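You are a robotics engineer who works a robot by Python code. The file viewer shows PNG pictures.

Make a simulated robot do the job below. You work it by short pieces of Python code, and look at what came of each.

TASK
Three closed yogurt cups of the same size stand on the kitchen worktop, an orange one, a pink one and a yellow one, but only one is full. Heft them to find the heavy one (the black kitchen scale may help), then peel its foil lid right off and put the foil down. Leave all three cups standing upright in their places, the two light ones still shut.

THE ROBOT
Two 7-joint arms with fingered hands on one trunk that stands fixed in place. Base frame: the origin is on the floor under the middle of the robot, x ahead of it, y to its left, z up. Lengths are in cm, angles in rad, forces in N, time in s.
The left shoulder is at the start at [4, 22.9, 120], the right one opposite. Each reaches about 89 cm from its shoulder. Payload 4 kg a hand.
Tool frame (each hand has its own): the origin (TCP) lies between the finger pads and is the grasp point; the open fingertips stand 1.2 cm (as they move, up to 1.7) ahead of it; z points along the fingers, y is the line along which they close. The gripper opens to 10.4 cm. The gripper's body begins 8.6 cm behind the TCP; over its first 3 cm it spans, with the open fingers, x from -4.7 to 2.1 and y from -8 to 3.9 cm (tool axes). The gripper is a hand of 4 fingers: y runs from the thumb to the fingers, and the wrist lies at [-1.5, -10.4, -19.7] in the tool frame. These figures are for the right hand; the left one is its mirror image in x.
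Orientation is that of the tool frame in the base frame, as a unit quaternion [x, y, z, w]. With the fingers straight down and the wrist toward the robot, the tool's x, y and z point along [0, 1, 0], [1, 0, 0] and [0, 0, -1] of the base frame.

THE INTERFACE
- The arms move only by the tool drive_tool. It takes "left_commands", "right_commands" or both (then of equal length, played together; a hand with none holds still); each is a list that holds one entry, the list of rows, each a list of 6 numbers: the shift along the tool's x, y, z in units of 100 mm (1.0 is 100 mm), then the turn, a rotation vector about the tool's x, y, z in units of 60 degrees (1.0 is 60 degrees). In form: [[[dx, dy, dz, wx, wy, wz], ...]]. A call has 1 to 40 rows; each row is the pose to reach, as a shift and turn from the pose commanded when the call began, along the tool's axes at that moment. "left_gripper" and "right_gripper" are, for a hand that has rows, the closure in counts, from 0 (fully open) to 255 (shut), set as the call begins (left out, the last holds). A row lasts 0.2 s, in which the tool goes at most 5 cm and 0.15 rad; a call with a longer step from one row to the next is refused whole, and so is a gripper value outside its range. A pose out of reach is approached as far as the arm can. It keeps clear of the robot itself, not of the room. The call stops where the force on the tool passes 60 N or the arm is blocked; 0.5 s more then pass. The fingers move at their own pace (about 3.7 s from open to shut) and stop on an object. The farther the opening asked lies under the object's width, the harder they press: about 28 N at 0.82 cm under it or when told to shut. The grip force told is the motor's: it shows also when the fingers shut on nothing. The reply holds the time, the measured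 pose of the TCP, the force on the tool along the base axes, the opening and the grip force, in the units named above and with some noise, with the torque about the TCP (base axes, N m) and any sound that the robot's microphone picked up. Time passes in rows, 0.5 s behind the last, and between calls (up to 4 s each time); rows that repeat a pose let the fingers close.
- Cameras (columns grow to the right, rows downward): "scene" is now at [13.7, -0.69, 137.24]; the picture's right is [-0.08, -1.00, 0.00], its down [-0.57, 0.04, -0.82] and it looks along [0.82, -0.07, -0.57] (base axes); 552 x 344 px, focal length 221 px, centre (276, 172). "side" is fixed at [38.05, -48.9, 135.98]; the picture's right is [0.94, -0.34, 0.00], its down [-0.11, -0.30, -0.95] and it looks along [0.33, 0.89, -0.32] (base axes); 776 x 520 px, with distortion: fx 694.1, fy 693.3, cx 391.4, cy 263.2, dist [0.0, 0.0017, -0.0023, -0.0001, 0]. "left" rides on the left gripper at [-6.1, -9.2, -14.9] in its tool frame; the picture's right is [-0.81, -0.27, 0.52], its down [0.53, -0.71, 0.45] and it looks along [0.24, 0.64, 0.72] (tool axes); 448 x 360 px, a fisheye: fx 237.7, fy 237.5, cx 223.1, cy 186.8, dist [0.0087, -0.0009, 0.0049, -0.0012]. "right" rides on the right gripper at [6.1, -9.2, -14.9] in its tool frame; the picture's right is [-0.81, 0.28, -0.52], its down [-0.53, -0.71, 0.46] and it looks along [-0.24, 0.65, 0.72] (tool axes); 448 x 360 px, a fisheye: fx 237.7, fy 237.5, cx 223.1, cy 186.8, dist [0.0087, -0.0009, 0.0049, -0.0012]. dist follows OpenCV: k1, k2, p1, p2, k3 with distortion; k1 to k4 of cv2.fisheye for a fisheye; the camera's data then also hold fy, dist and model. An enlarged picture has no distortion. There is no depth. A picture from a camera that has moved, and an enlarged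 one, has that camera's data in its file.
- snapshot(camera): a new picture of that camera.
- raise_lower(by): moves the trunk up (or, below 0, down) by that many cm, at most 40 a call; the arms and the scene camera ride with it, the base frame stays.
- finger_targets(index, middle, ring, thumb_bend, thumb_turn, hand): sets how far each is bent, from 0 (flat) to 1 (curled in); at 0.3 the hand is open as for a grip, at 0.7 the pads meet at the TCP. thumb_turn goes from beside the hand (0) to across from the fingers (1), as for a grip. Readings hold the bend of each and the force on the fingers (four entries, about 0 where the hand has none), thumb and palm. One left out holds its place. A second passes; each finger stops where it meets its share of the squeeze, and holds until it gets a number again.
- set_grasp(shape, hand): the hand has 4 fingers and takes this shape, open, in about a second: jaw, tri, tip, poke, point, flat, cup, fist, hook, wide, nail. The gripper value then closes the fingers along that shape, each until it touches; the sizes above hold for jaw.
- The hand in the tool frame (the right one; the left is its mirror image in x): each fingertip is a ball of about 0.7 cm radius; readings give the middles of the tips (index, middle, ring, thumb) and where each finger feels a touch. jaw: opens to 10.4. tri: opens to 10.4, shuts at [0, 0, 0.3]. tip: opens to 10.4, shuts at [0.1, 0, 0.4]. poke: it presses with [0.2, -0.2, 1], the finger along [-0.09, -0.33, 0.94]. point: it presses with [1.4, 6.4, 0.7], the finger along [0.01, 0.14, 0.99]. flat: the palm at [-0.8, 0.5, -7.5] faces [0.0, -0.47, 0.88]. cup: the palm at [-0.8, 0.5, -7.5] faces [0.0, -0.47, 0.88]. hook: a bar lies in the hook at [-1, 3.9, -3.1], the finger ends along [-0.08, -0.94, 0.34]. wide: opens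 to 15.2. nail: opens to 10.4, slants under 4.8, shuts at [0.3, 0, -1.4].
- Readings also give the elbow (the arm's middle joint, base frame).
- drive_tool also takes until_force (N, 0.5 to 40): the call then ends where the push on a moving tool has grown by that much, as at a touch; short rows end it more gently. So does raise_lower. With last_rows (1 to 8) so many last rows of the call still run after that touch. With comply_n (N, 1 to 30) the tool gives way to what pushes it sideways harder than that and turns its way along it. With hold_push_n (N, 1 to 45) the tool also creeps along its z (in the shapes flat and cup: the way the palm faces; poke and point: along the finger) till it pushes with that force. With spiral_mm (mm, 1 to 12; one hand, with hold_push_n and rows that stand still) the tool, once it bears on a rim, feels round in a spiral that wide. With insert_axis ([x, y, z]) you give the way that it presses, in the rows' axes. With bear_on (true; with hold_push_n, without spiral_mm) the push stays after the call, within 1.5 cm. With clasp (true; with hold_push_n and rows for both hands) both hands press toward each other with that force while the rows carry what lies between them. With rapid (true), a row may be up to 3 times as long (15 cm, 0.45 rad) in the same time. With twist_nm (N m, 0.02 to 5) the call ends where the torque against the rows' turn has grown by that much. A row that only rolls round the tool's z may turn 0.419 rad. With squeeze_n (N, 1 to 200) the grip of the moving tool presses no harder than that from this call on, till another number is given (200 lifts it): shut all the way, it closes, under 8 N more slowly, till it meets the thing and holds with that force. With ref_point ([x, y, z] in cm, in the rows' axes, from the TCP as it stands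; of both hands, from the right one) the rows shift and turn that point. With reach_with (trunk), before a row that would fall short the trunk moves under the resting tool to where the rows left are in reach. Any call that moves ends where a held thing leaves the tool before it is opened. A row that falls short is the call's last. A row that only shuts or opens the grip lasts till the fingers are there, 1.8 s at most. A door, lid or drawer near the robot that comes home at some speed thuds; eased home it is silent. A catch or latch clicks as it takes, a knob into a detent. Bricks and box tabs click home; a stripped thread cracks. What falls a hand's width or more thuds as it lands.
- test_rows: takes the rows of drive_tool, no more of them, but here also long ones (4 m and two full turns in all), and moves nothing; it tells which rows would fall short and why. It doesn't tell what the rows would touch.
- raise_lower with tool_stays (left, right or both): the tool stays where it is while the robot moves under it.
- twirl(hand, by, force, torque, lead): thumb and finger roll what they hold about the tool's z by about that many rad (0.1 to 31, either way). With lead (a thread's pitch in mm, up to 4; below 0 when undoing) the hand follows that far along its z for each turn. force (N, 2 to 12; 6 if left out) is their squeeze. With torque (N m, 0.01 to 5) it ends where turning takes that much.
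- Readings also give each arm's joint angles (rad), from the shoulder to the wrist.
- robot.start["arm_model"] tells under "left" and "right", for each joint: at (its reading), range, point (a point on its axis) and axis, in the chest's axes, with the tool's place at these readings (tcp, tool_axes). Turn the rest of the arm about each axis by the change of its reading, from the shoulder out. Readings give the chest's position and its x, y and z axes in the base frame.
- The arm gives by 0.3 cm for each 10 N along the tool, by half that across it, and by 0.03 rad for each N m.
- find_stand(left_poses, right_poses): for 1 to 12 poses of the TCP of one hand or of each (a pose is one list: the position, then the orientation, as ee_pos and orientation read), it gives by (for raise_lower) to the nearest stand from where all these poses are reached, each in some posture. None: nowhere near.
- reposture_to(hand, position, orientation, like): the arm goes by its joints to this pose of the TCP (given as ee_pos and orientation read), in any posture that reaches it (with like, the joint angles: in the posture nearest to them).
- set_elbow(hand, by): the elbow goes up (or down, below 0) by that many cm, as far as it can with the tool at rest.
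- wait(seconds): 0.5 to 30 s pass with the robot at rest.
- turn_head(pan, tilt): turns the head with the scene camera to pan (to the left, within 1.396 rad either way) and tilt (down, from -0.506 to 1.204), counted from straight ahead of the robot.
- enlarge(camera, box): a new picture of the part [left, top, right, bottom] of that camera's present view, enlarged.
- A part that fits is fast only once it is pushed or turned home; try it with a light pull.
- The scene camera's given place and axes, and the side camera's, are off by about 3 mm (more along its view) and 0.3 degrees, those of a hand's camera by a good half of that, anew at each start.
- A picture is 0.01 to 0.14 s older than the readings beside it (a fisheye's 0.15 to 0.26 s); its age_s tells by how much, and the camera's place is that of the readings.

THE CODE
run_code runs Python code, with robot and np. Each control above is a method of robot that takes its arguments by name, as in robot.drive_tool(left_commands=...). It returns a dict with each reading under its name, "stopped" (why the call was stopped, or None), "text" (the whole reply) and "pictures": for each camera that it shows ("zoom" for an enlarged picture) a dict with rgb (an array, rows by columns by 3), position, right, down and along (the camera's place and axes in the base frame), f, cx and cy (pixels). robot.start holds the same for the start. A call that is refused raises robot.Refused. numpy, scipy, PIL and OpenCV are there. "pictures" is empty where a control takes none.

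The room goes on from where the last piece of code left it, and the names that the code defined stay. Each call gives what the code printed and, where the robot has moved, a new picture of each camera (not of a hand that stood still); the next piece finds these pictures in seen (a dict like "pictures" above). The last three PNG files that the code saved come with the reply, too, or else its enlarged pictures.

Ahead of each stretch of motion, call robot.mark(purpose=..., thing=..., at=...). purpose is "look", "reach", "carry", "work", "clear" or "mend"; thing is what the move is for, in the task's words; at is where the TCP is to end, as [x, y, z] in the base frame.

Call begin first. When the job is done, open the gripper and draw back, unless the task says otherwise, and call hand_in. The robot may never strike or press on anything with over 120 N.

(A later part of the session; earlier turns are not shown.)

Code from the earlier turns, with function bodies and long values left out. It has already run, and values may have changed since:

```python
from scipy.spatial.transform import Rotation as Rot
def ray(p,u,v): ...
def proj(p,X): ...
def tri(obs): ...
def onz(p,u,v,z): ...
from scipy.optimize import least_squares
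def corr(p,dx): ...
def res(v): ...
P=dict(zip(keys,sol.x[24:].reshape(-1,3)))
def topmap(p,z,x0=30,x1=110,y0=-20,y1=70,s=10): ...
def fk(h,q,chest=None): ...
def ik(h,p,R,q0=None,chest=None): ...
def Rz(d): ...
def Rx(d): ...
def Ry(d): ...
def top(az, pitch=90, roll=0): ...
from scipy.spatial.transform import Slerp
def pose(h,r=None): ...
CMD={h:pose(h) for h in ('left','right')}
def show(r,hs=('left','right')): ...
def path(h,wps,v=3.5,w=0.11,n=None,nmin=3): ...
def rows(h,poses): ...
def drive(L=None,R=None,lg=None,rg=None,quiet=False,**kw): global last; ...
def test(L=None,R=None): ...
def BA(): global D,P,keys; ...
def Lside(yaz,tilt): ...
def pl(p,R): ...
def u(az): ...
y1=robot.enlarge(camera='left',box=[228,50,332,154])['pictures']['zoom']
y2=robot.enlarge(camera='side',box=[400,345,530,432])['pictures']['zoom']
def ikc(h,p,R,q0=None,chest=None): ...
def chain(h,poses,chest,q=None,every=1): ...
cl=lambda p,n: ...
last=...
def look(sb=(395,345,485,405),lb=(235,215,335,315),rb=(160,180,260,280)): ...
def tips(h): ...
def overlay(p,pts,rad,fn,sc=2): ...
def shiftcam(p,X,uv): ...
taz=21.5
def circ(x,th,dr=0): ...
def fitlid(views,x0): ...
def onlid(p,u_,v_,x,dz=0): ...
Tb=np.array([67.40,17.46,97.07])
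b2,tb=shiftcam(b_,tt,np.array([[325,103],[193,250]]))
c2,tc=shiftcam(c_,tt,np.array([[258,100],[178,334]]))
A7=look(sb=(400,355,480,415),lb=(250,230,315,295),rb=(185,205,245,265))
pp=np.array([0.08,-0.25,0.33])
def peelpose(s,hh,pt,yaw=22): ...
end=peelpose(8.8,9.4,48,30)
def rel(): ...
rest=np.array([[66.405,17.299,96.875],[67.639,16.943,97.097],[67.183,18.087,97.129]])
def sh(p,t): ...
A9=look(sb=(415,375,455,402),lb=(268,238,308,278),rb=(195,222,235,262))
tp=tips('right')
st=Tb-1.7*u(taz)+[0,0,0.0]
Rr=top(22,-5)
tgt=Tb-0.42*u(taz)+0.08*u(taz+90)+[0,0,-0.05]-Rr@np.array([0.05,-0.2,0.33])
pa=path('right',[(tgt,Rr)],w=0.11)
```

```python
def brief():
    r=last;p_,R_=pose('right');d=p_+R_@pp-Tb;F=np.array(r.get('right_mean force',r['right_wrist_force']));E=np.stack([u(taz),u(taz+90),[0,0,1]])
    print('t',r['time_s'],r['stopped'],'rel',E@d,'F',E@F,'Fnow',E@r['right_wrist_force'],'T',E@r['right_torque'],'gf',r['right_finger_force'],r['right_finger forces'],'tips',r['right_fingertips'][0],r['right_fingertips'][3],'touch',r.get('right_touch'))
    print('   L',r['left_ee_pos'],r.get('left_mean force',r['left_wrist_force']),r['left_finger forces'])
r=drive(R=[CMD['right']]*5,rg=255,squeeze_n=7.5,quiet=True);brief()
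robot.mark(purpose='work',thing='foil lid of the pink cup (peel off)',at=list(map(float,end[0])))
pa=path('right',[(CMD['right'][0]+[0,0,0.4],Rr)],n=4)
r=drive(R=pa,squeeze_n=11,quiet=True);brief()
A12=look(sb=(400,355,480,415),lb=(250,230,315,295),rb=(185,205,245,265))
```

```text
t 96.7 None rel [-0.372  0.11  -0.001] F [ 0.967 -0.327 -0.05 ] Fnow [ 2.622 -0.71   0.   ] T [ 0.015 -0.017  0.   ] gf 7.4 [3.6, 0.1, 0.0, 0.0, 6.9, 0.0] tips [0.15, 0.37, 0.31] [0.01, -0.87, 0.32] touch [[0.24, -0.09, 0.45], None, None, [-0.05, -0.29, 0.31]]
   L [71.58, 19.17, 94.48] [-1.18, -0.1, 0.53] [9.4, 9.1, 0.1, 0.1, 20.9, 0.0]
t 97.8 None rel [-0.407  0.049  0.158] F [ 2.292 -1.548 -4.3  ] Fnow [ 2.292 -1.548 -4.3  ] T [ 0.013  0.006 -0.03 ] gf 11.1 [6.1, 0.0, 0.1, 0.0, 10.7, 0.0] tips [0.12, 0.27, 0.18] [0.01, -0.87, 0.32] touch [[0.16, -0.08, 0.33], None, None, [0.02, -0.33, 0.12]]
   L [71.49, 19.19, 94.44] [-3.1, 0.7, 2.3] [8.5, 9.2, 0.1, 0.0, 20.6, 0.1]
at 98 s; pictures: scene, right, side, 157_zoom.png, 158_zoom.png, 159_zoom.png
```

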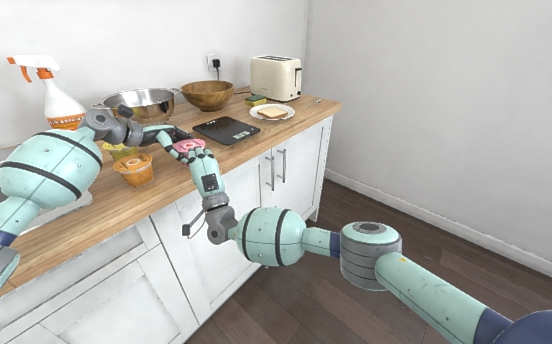

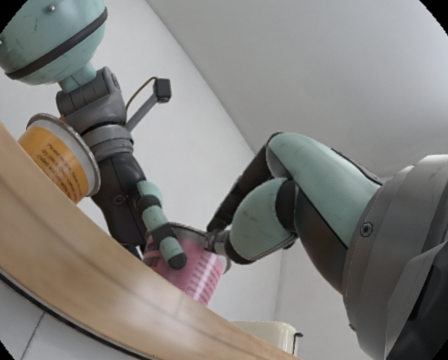

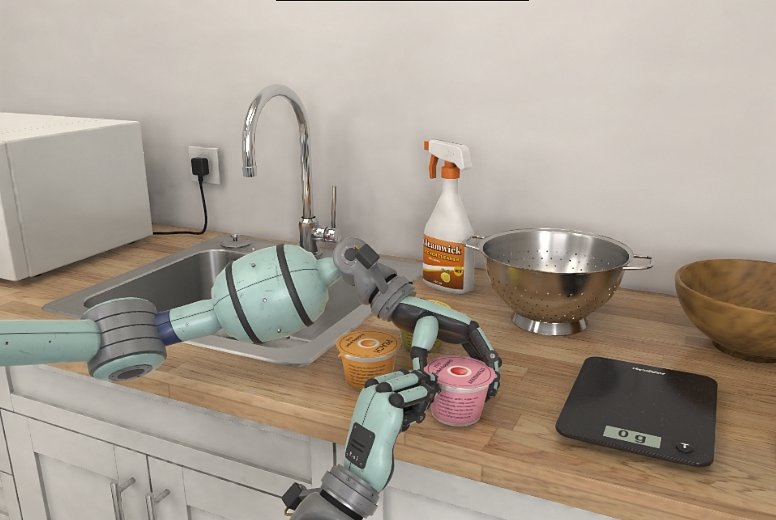

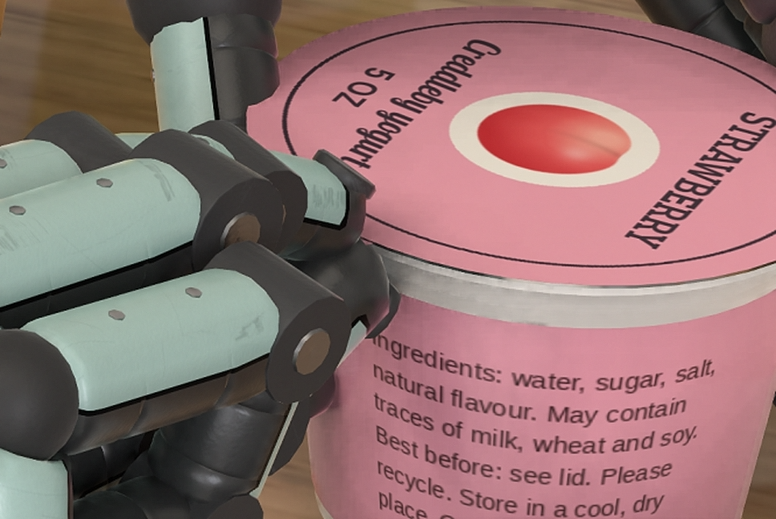

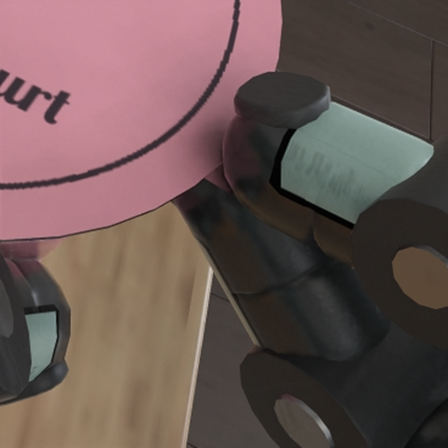

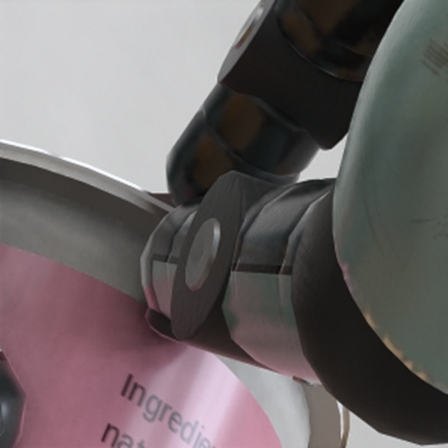

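```python
def step(s,hh,lat=0,dp=0,n=4,**kw):
    p_,R_=CMD['right'];R2=Rot.from_rotvec(np.radians(dp)*u(taz+90)).as_matrix()@R_
    pa=path('right',[(p_+R_@pp+s*u(taz)+lat*u(taz+90)+[0,0,hh]-R2@pp,R2)],n=n)
    drive(R=pa,quiet=True,**kw);brief()
step(0.2,0.5,-0.05)
A13=look(sb=(390,345,510,430),lb=(250,225,320,295),rb=(185,205,245,265))
```

```text
t 98.9 None rel [-0.509  0.035  0.949] F [-0.82   0.646 -4.6  ] Fnow [-0.82   0.646 -4.6  ] T [ 0.031  0.052 -0.01 ] gf 11.6 [7.1, 0.0, 0.0, 0.0, 12.7, 0.1] tips [0.18, 0.35, 0.25] [-0.02, -0.68, 0.34] touch [[0.22, -0.06, 0.33], None, None, [-0.2, -0.56, 0.61]]
   L [71.5, 19.13, 94.5] [1.1, 0.1, 3.3] [9.6, 10.6, 0.0, 0.0, 19.7, 0.1]
at 99 s; pictures: scene, right, side, 162_zoom.png, 163_zoom.png, 164_zoom.png
```

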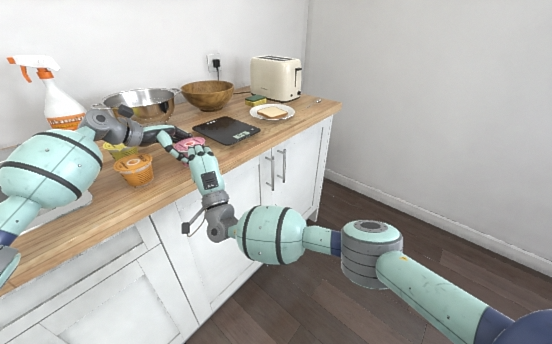

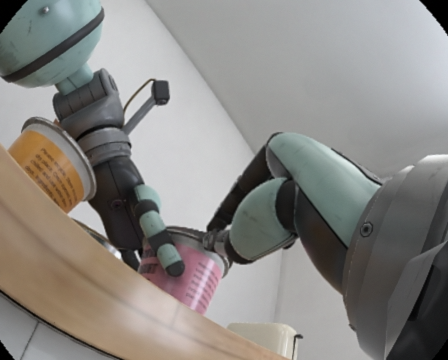

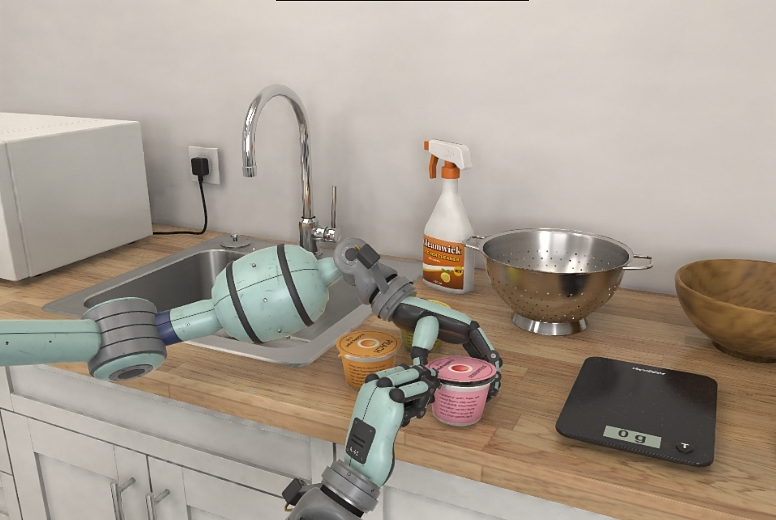

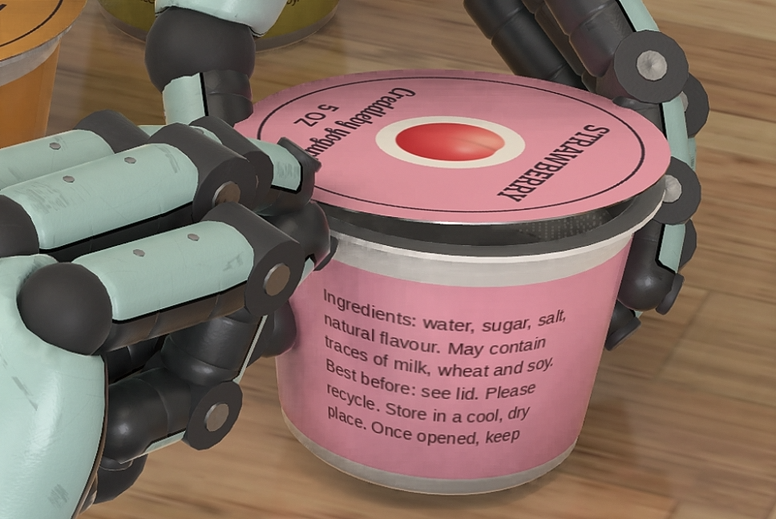

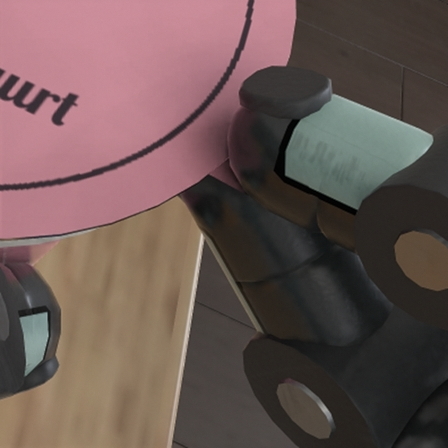

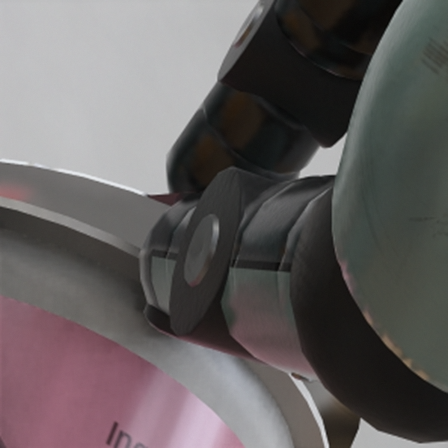

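```python
step(-0.3,0.35,-0.15)
A14=look(sb=(390,340,520,428),lb=(180,150,330,300),rb=(145,185,255,295))
```

```text
t 100.3 None rel [-0.747 -0.052  1.19 ] F [-0.911  0.144  0.1  ] Fnow [-0.911  0.144  0.1  ] T [ 0.009 -0.004  0.02 ] gf 11.1 [9.0, 0.1, 0.1, 0.0, 9.0, 0.0] tips [0.18, 0.35, 0.25] [-0.05, -0.59, 0.2] touch [[0.17, -0.09, 0.28], None, None, [0.16, -0.13, 0.19]]
   L [71.4, 19.06, 94.52] [-0.6, 0.3, 0.8] [7.4, 11.8, 1.3, 0.1, 20.7, 0.0]
at 100 s; pictures: scene, right, side, 167_zoom.png, 168_zoom.png, 169_zoom.png
```

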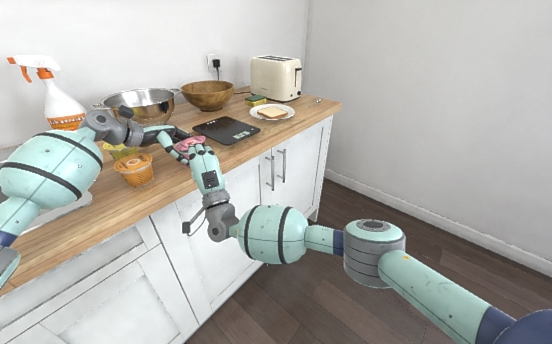

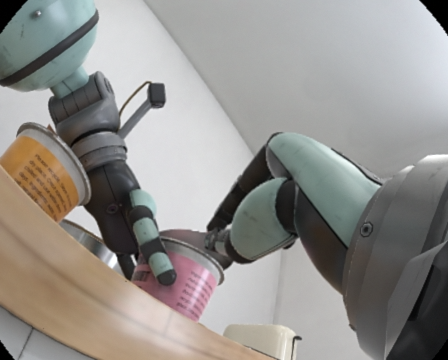

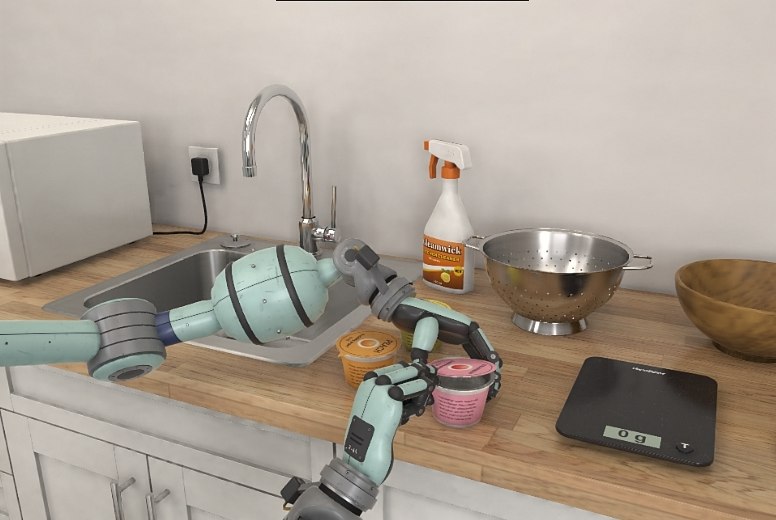

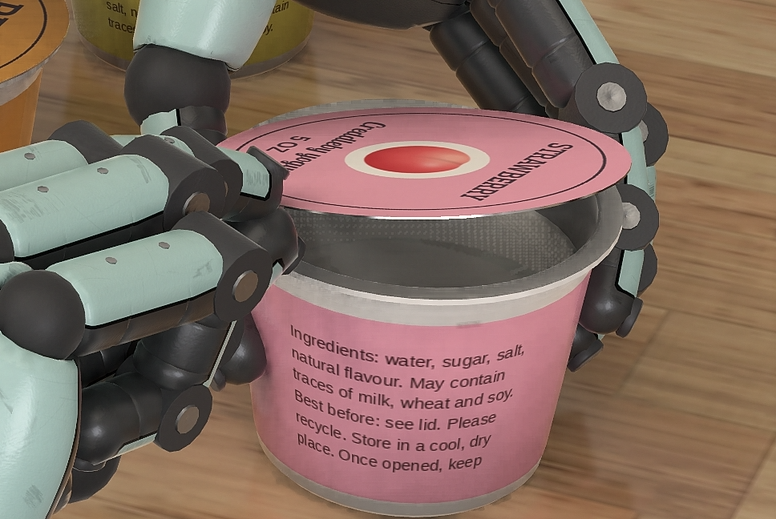

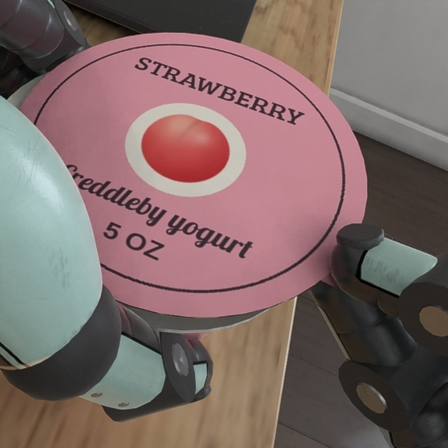

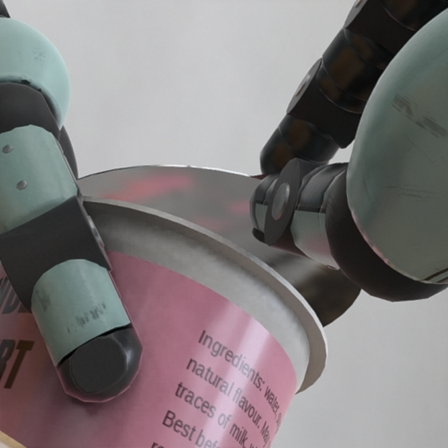

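```python
c0=CMD['right'][0];Rr=CMD['right'][1]
hold=c0+[0.8,-4.0,3.2]
robot.mark(purpose='carry',thing='foil lid',at=list(map(float,hold)))
pa=path('right',[(c0+[-0.1,-1.0,1.3],Rr),(hold,Rr)],v=1.0)
r=drive(R=pa,squeeze_n=6,quiet=True);brief()
A15=look(sb=(390,325,550,432),lb=(165,125,345,305),rb=(135,185,275,325))
```

```text
t 102.2 None rel [-1.378 -4.137  4.349] F [-0.034 -0.632  0.4  ] Fnow [-0.034 -0.632  0.4  ] T [-0.03  -0.021  0.   ] gf 6.0 [4.4, 0.1, 0.0, 0.0, 4.3, 0.0] tips [0.29, 0.55, 0.4] [-0.05, -0.59, 0.2] touch [[0.12, -0.04, 0.22], None, None, [0.09, -0.17, 0.27]]
   L [71.41, 19.06, 94.49] [-0.2, 0.1, -0.5] [7.7, 11.2, 0.7, 0.1, 19.7, 0.1]
at 102 s; pictures: scene, right, side, 172_zoom.png, 173_zoom.png, 174_zoom.png
```

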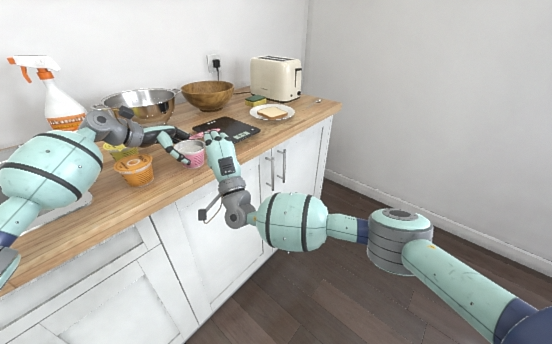

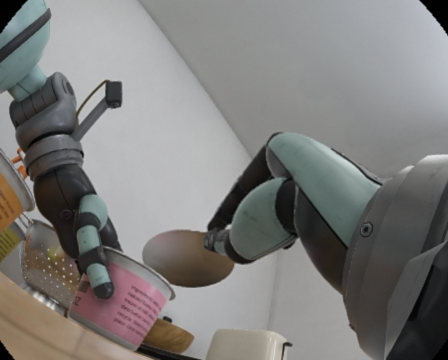

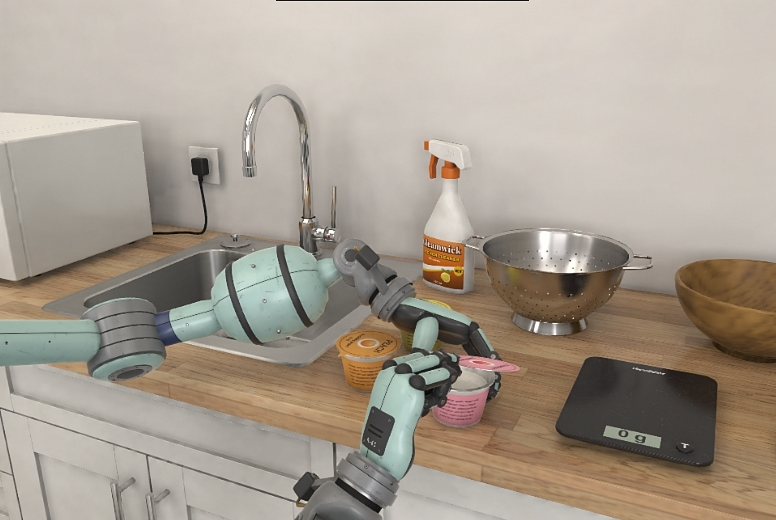

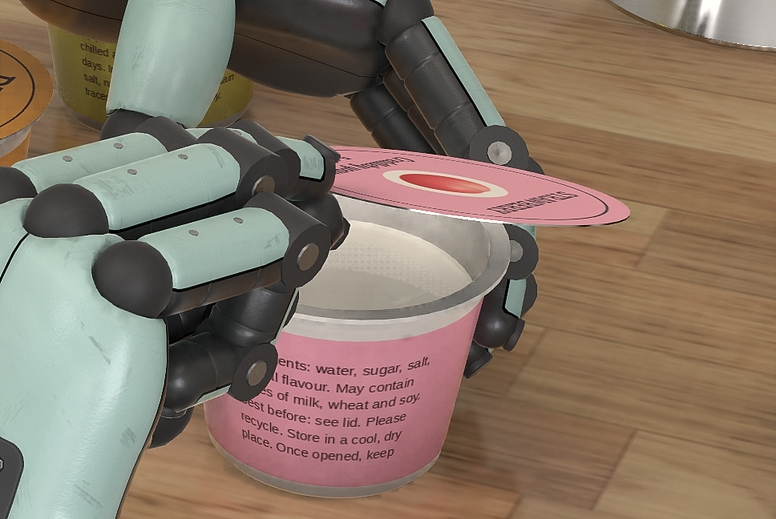

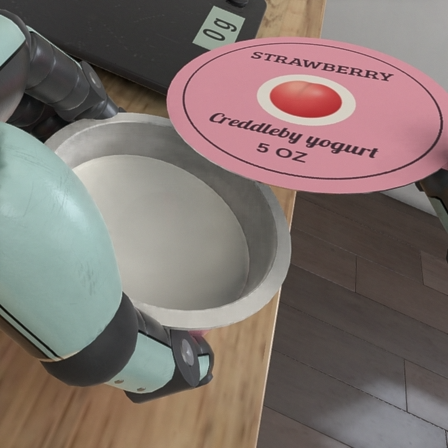

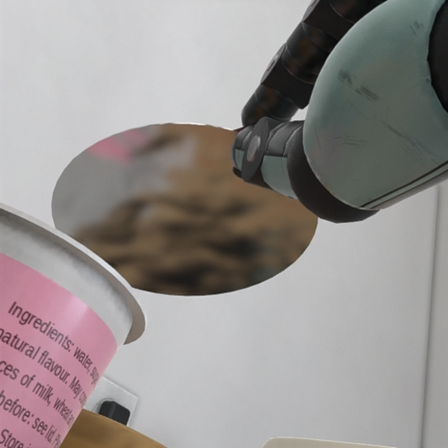

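```python
c0,RL0=CMD['left'];RL2=Lside(-3,43)
home=c0+[3.35,0.4,0.0]
pa=path('left',[(c0+[0.5,0.05,0.9],RL0),(home+[-0.5,0,0.9],RL2),(home,RL2)],v=0.7)
print(robot.test_rows(left_commands=[rows('left',pa)])['text'])
print(robot.test_rows(left_commands=[rows('left',pa+[(home+[0,2,5],RL2),(home+[-2,5,10],RL2)])])['text'])
```

```text
every row is in reach
left fingertips at the last pose, as now bent (base frame): [[78.5, 18.6, 94.6], [78.2, 19.8, 93.3], [78.0, 21.2, 92.3], [70.8, 19.5, 94.2]]
every row is in reach
left fingertips at the last pose, as now bent (base frame): [[76.5, 23.6, 104.6], [76.2, 24.8, 103.3], [76.0, 26.2, 102.3], [68.8, 24.5, 104.2]]
at 102 s; pictures: scene, side
```

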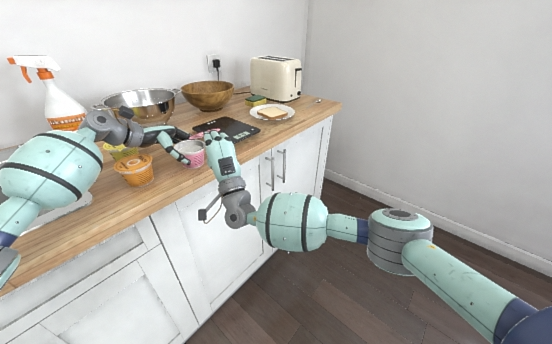

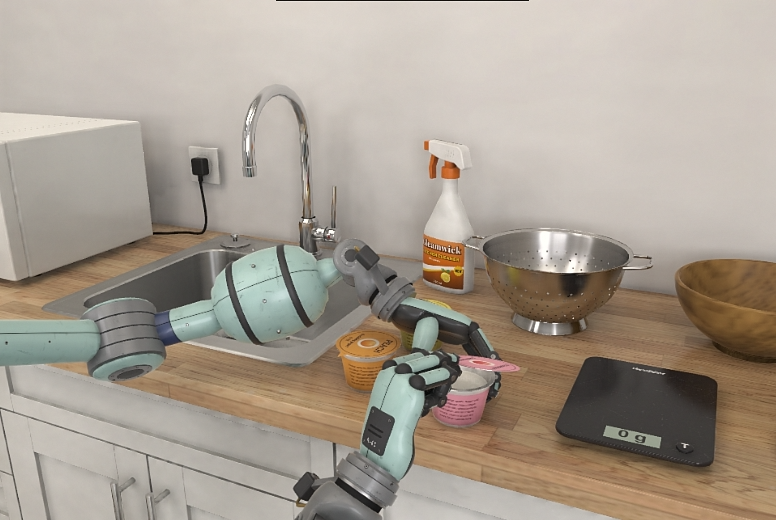

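```python
robot.mark(purpose='carry',thing='pink yogurt cup',at=list(map(float,home)))
r=drive(L=pa);brief()
A16=look(sb=(390,325,550,432),lb=(165,125,345,305),rb=(35,185,275,355))
```

```text
t 104.3 stopped None chest 109.97 []
left {'ee_pos': [74.85, 19.53, 94.41], 'orientation': [0.667, 0.629, -0.29, 0.274], 'wrist_force': [-0.6, 0.7, -1.2], 'torque': [-0.03, 0.0, 0.01], 'grip_width': 5.85, 'finger_force': 20.1, 'shape': 'jaw', 'bend': [0.48, 0.5, 0.53, 0.46, 1.0], 'finger forces': [8.0, 11.2, 0.8, 0.0, 19.7, 0.1], 'fingertips': [[-0.64, 3.58, 0.44], [1.11, 3.3, 0.36], [2.81, 2.99, -0.04], [0.01, -4.11, 0.25]], 'touch': [[-0.88, 3.83, -2.59], [1.01, 2.95, 0.4], [2.56, 2.54, 0.2], [0.01, -3.56, 0.02]], 'joint angles': [1.166, 0.524, -0.668, 0.974, 1.484, -1.075, 0.332], 'elbow': [33.15, 38.65, 99.95]}
t 104.3 None rel [-1.374 -4.127  4.339] F [-0.333 -0.299  0.1  ] Fnow [-0.333 -0.299  0.1  ] T [ 0.026  0.011 -0.02 ] gf 6.0 [4.4, 0.0, 0.1, 0.1, 4.4, 0.0] tips [0.29, 0.55, 0.4] [-0.05, -0.59, 0.2] touch [[0.1, -0.06, 0.32], None, None, [0.05, -0.07, 0.38]]
   L [74.85, 19.53, 94.41] [-0.6, 0.7, -1.2] [8.0, 11.2, 0.8, 0.0, 19.7, 0.1]
at 104 s; pictures: scene, left, side, 180_zoom.png, 181_zoom.png, 182_zoom.png
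```

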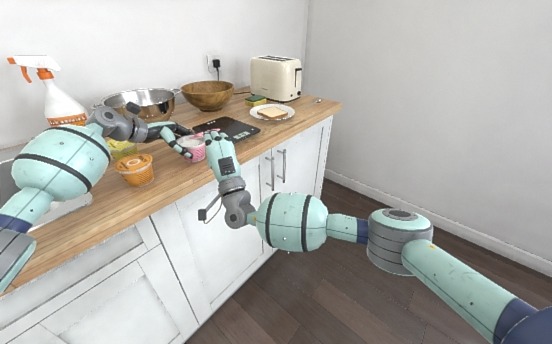

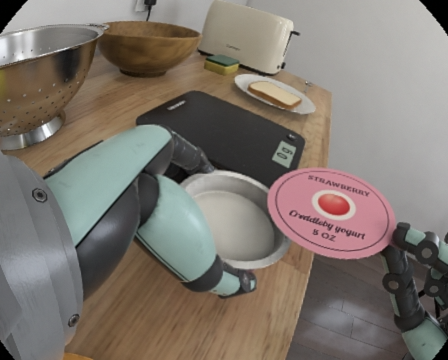

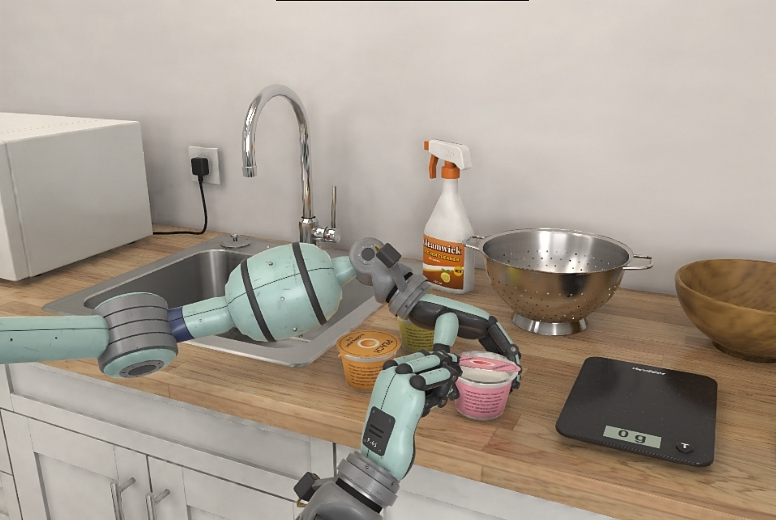

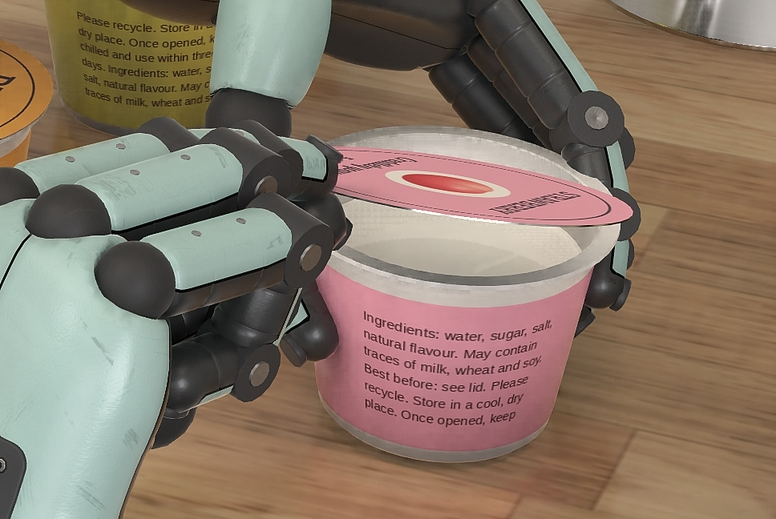

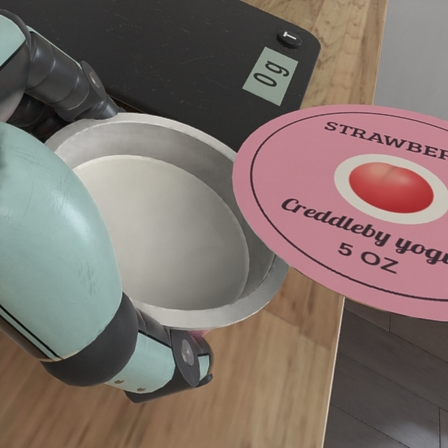

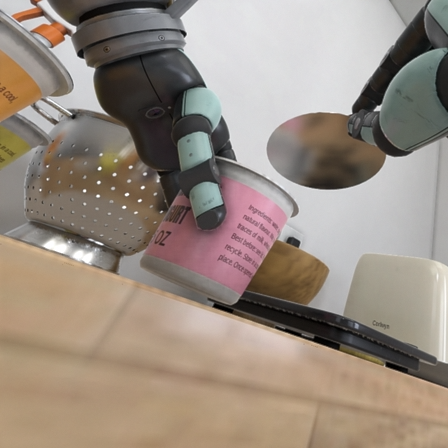

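```python
r=drive(L=[(home+[0,0,-0.1],RL2),(home+[0,0,-0.2],RL2)],quiet=True);print(r['left_wrist_force'],r['left_ee_pos'])
away=np.array([58,40,116.])
robot.mark(purpose='clear',thing='pink yogurt cup',at=list(map(float,away)))
r=drive(L=[CMD['left']],lg=0)
```

```text
[-0.2, 0.0, 0.6] [75.0, 19.49, 94.32]
t 108.2 stopped None chest 109.97 [('left_mean force', [0.17, 0.1, 0.1]), ('right_mean force', [-0.09, -0.06, -0.2])]
left {'ee_pos': [74.83, 19.34, 94.11], 'orientation': [0.667, 0.63, -0.289, 0.273], 'wrist_force': [0.3, -0.5, -0.9], 'mean force': [0.17, 0.1, 0.1], 'torque': [-0.01, -0.03, 0.0], 'grip_width': 9.89, 'finger_force': 0.0, 'shape': 'jaw', 'bend': [0.3, 0.3, 0.3, 0.34, 0.97], 'finger forces': [0.1, 0.0, 0.0, 0.1, 0.1, 0.1], 'fingertips': [[-0.56, 5.95, 0.23], [1.0, 5.89, 0.34], [2.85, 6.03, 0.07], [-0.13, -6.08, 0.15]], 'joint angles': [1.162, 0.522, -0.667, 0.972, 1.484, -1.072, 0.326], 'elbow': [33.33, 38.32, 100.18]}
at 108 s; pictures: scene, left, side
```

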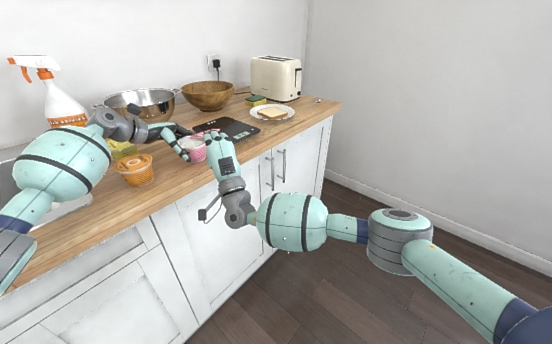

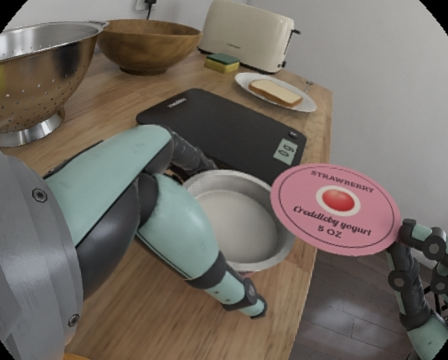

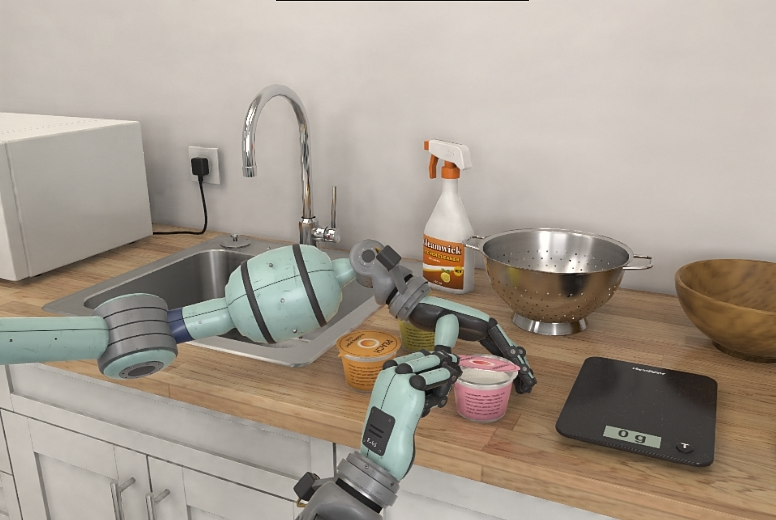

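```python
c0=CMD['left'][0];away=np.array([59,38,112.])
robot.mark(purpose='clear',thing='pink yogurt cup',at=list(map(float,away)))
pa=path('left',[(c0+[0,3.5,4.5],RL2),(c0+[-1,7,10],Lside(-3,50)),(away,Lside(-3,80))],v=2.6,w=0.1)
test(L=pa)
r=drive(L=pa);brief()
A17=look(sb=(330,320,550,467),lb=(200,80,400,280),rb=(35,185,275,355))
```

```text
every row is in reach
left fingertips at the last pose, as now bent (base frame): [[64.7, 37.1, 111.8], [64.8, 38.8, 111.4], [65.0, 40.5, 111.4], [52.9, 38.3, 111.7]]
t 112.0 stopped None chest 110.03 []
left {'ee_pos': [58.9, 38.12, 111.94], 'orientation': [0.723, 0.685, -0.061, 0.061], 'wrist_force': [0.2, 0.7, 0.1], 'torque': [0.02, -0.02, -0.03], 'grip_width': 9.89, 'finger_force': 0.1, 'shape': 'jaw', 'bend': [0.3, 0.3, 0.3, 0.34, 0.97], 'finger forces': [0.0, 0.1, 0.1, 0.0, 0.0, 0.0], 'fingertips': [[-0.56, 5.95, 0.23], [1.0, 5.89, 0.34], [2.85, 6.03, 0.07], [-0.13, -6.08, 0.15]], 'joint angles': [1.491, 1.004, -0.754, 1.511, 1.347, -1.639, 0.403], 'elbow': [24.49, 50.67, 110.63]}
t 112.0 None rel [-1.383 -4.124  4.349] F [0.073 0.186 0.5  ] Fnow [0.073 0.186 0.5  ] T [-0.007 -0.019 -0.01 ] gf 6.3 [4.8, 0.0, 0.0, 0.1, 4.9, 0.1] tips [0.16, 0.55, 0.34] [-0.01, -0.69, 0.24] touch [[0.11, -0.02, 0.23], None, None, [0.13, -0.14, 0.27]]
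   L [58.9, 38.12, 111.94] [0.2, 0.7, 0.1] [0.0, 0.1, 0.1, 0.0, 0.0, 0.0]
at 112 s; pictures: scene, left, side, 189_zoom.png, 190_zoom.png, 191_zoom.png
```

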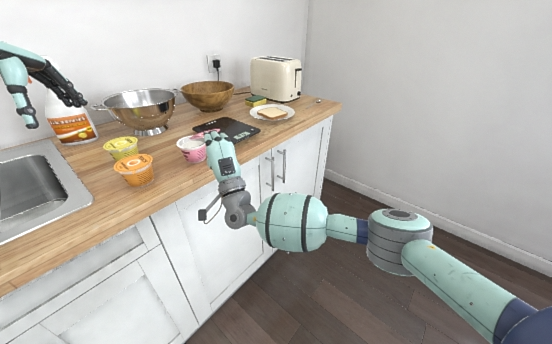

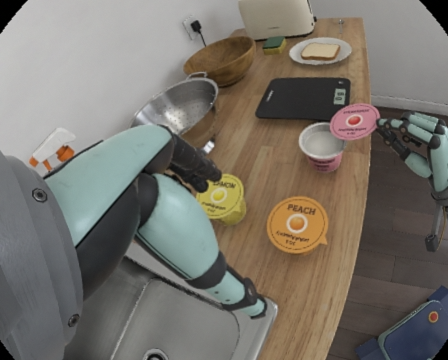

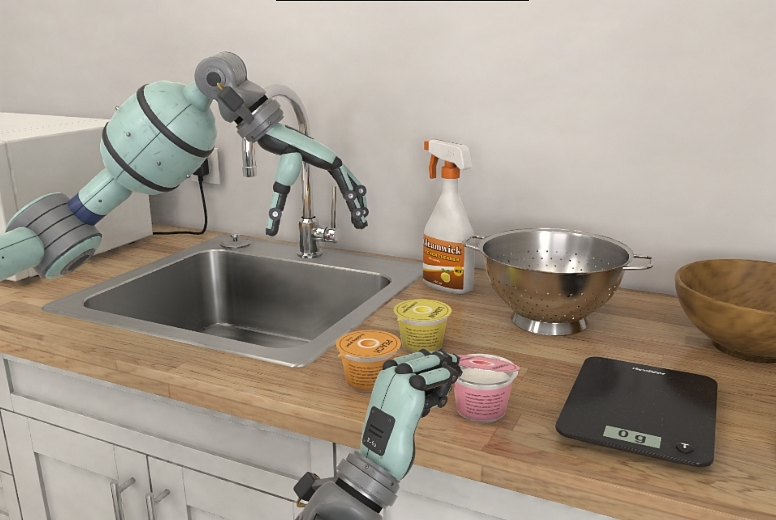

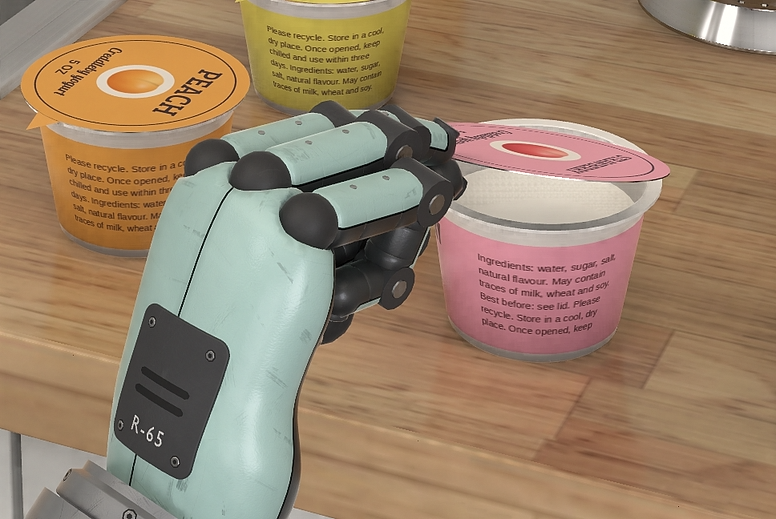

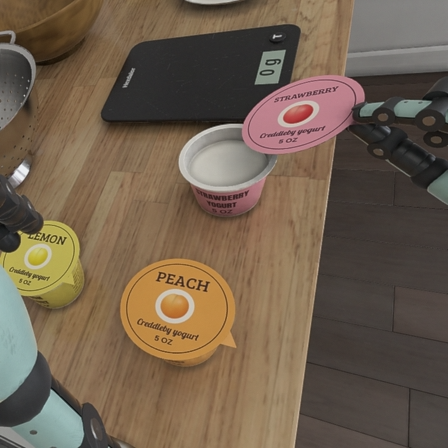

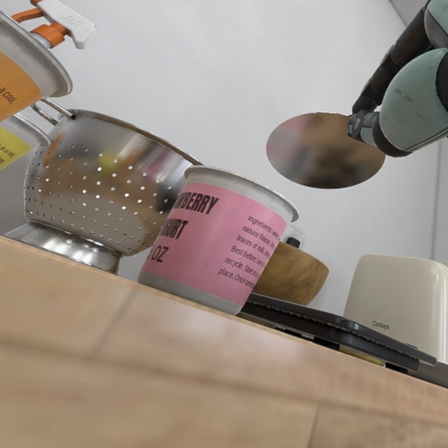

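```python
a_,b_,c_=[cl(p,n) for p,n in zip(A17,('side','left','right'))]
print('orange',tri([(a_,134,80),(b_,174,305)]),'foil',tri([(a_,534,150),(b_,298,114)]))
# foil outline from the earlier close views
l15,s15,r15=cl(A15[1],'left'),cl(A15[0],'side'),cl(A15[2],'right')
pts=[(l15,166,97),(l15,280,36),(l15,330,193),(l15,200,57),(l15,200,155),(l15,400,57),(l15,410,182),(s15,630,214),(s15,520,224),(s15,450,157),(s15,560,178),(r15,52,205),(r15,185,295),(r15,170,124),(r15,310,248),(r15,90,147)]
RR=[ray(*p) for p in pts];O=np.array([a for a,b in RR]);Dd=np.array([b for a,b in RR])
def f(x):
    th=np.linspace(0,2*np.pi,720);C=circ(np.r_[x,4.28],th)
    return np.array([np.linalg.norm(np.cross(C-o,d),axis=1).min() for o,d in RR])
s=least_squares(f,[72,15,101,0,0.3],diff_step=1e-3,x_scale=1);print(s.x,s.fun)
p_,R_=pose('right');n=np.r_[s.x[3:],1];n/=np.linalg.norm(n)
fc=R_.T@(s.x[:3]-p_);fn=R_.T@n;print(fc,fn)
for z in (90.6,90.8,91.0):
    print(z,[onz(b_,*q,z)[:2].sum() for q in [(302,447),(316,200),(345,40)]],[onz(a_,*q,z)[:2].sum() for q in [(0,320),(400,437),(640,508)]])
# cup base front points give the worktop height
for z in (90.6,90.8,91.0):
    print(z,[np.linalg.norm(onz(cl(y2,'side'),*q,z)[:2]-P['P'][:2]) for q in [(365,491),(260,468),(480,463)]],[np.linalg.norm(onz(cl(y1,'left'),*q,z)[:2]-P['P'][:2]) for q in [(230,419),(300,392),(340,343)]])
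```

```text
orange (array([63.375, 31.118, 97.135]), array([0.008, 0.008])) foil (array([ 71.453,  14.454, 100.562]), array([0.068, 0.068]))
[ 71.798  14.753 100.335   0.209   0.248] [0.101 0.064 0.01  0.007 0.037 0.208 0.071 0.005 0.066 0.055 0.011 0.049
 0.086 0.06  0.114 0.078]
[ 0.025 -1.721  4.701] [0.141 0.924 0.355]
90.6 [np.float64(80.59303476017034), np.float64(82.31968681877079), np.float64(81.36855860772354)] [np.float64(83.62412474583701), np.float64(82.26302151924105), np.float64(81.48906263083371)]
90.8 [np.float64(80.61567193419943), np.float64(82.33292986185145), np.float64(81.38697641830805)] [np.float64(83.20542537321239), np.float64(81.85033888128378), np.float64(81.07980126554996)]
91.0 [np.float64(80.63830910822853), np.float64(82.34617290493212), np.float64(81.40539422889259)] [np.float64(82.78672600058773), np.float64(81.4376562433265), np.float64(80.6705399002662)]
90.6 [np.float64(1.8725475736724708), np.float64(2.4556687122676233), np.float64(2.4309053730839265)] [np.float64(2.621606410551698), np.float64(2.5778023405090513), np.float64(2.744548249199566)]
90.8 [np.float64(2.2002709214145764), np.float64(2.6285853447819014), np.float64(2.5155392328736084)] [np.float64(2.763580620455187), np.float64(2.7353173757021865), np.float64(2.816151255912461)]
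91.0 [np.float64(2.52800680139069), np.float64(2.829739980692243), np.float64(2.639978013868967)] [np.float64(2.908617932484756), np.float64(2.894055704199794), np.float64(2.8972910069144358)]
at 112 s; pictures: none, as the robot has not moved
```

```python
Rf=top(45,-1)@Rz(8)
print(Rf@fn,Rf@(fc-pp))
def atedge(depth,hh,R=None):
    R=Rf if R is None else R
    s_=82.3+depth*np.sqrt(2)
    return (np.array([(s_+43.8)/2,(s_-43.8)/2,91.0+hh])-R@pp-(R@(fc-pp))@u(135)*u(135),R)
c0,R0_=CMD['right']
Rm=Slerp([0,1],Rot.from_matrix([R0_,Rf]))(0.85).as_matrix()
pa=path('right',[(atedge(-1.0,10.0)[0]+[0.4,-0.4,0],Rm),atedge(-0.6,5.5),atedge(1.5,3.2)],v=1.5,w=0.08)
test(R=pa)
# clearance of the foil from both rims along the way
th=np.linspace(0,2*np.pi,72);e1=np.cross(fn,[0,0,1]);e1/=np.linalg.norm(e1);e2=np.cross(fn,e1);F=fc+4.3*(np.outer(np.cos(th),e1)+np.outer(np.sin(th),e2))
for p_,R_ in pa:
    W=F@R_.T+p_;o=[]
    for c in ((63.4,31.1),(74.45,19.1)):
        rr=np.linalg.norm(W[:,:2]-c,axis=1);o.append(np.hypot(np.maximum(rr-4.25,0),W[:,2]-97.1).min())
    print(p_,np.round(o,1),round(W[:,2].min(),1))
```

```text
[0.232 0.247 0.941] [ 3.002  3.215 -1.388]
every row is in reach
right fingertips at the last pose, as now bent (base frame): [[64.1, 20.1, 95.0], [60.4, 15.1, 94.0], [61.1, 13.4, 93.6], [64.1, 20.1, 93.8]]
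[ 66.909  13.488 101.638] [9.4 1.9] 99.0
[ 65.863  14.447 101.621] [7.7 1.8] 98.9
[ 64.695  15.526 101.574] [5.9 1.6] 98.7
[ 63.74   16.44  101.499] [4.5 1.5] 98.6
[ 63.06   17.157 101.396] [3.4 1.5] 98.4
[ 62.718  17.645 101.264] [2.7 1.6] 98.2
[ 62.651  17.906 100.752] [2.1 1.2] 97.7
[62.608 18.061 99.39 ] [1.4 0.5] 96.3
[62.583 18.216 97.768] [2.  1.5] 94.7
[62.596 18.48  96.49 ] [2.9 2.6] 93.4
[63.063 19.008 95.49 ] [3.5 3.3] 92.4
[63.71  19.578 94.766] [3.9 3.7] 91.7
[64.061 19.888 94.431] [4.1 3.9] 91.4
at 112 s; pictures: scene, side
```

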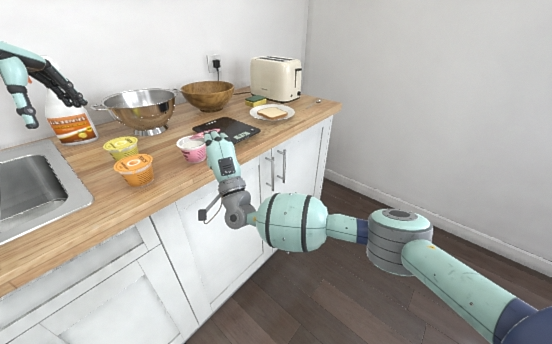

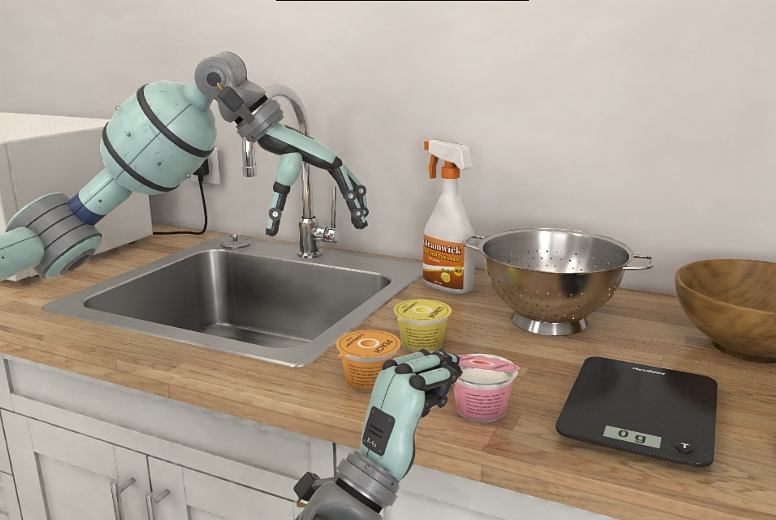

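```python
pa=path('right',[(atedge(-1.7,9.8)[0]+[0.2,-0.2,0],Rm),(atedge(-1.3,5.8)[0]+0.3*u(135),Rf),atedge(1.5,3.2)],v=1.4,w=0.08)
robot.mark(purpose='carry',thing='foil lid',at=list(map(float,atedge(1.5,2.6)[0])))
r=drive(R=pa,quiet=True);brief()
A18=look(sb=(330,335,510,455),lb=(290,130,420,260),rb=(125,185,275,335))
```

```text
t 115.1 None rel [-1.988  3.725 -2.97 ] F [-0.003  0.539 -0.6  ] Fnow [-0.003  0.539 -0.6  ] T [-0.009  0.004  0.02 ] gf 6.3 [4.7, 0.0, 0.2, 0.0, 4.8, 0.1] tips [0.16, 0.55, 0.34] [0.0, -0.69, 0.27] touch [[0.09, -0.03, 0.2], None, None, [0.08, -0.12, 0.26]]
   L [58.88, 38.14, 111.96] [-0.3, 0.0, -0.4] [0.0, 0.0, 0.0, 0.0, 0.0, 0.0]
at 115 s; pictures: scene, right, side, 196_zoom.png, 197_zoom.png, 198_zoom.png
```

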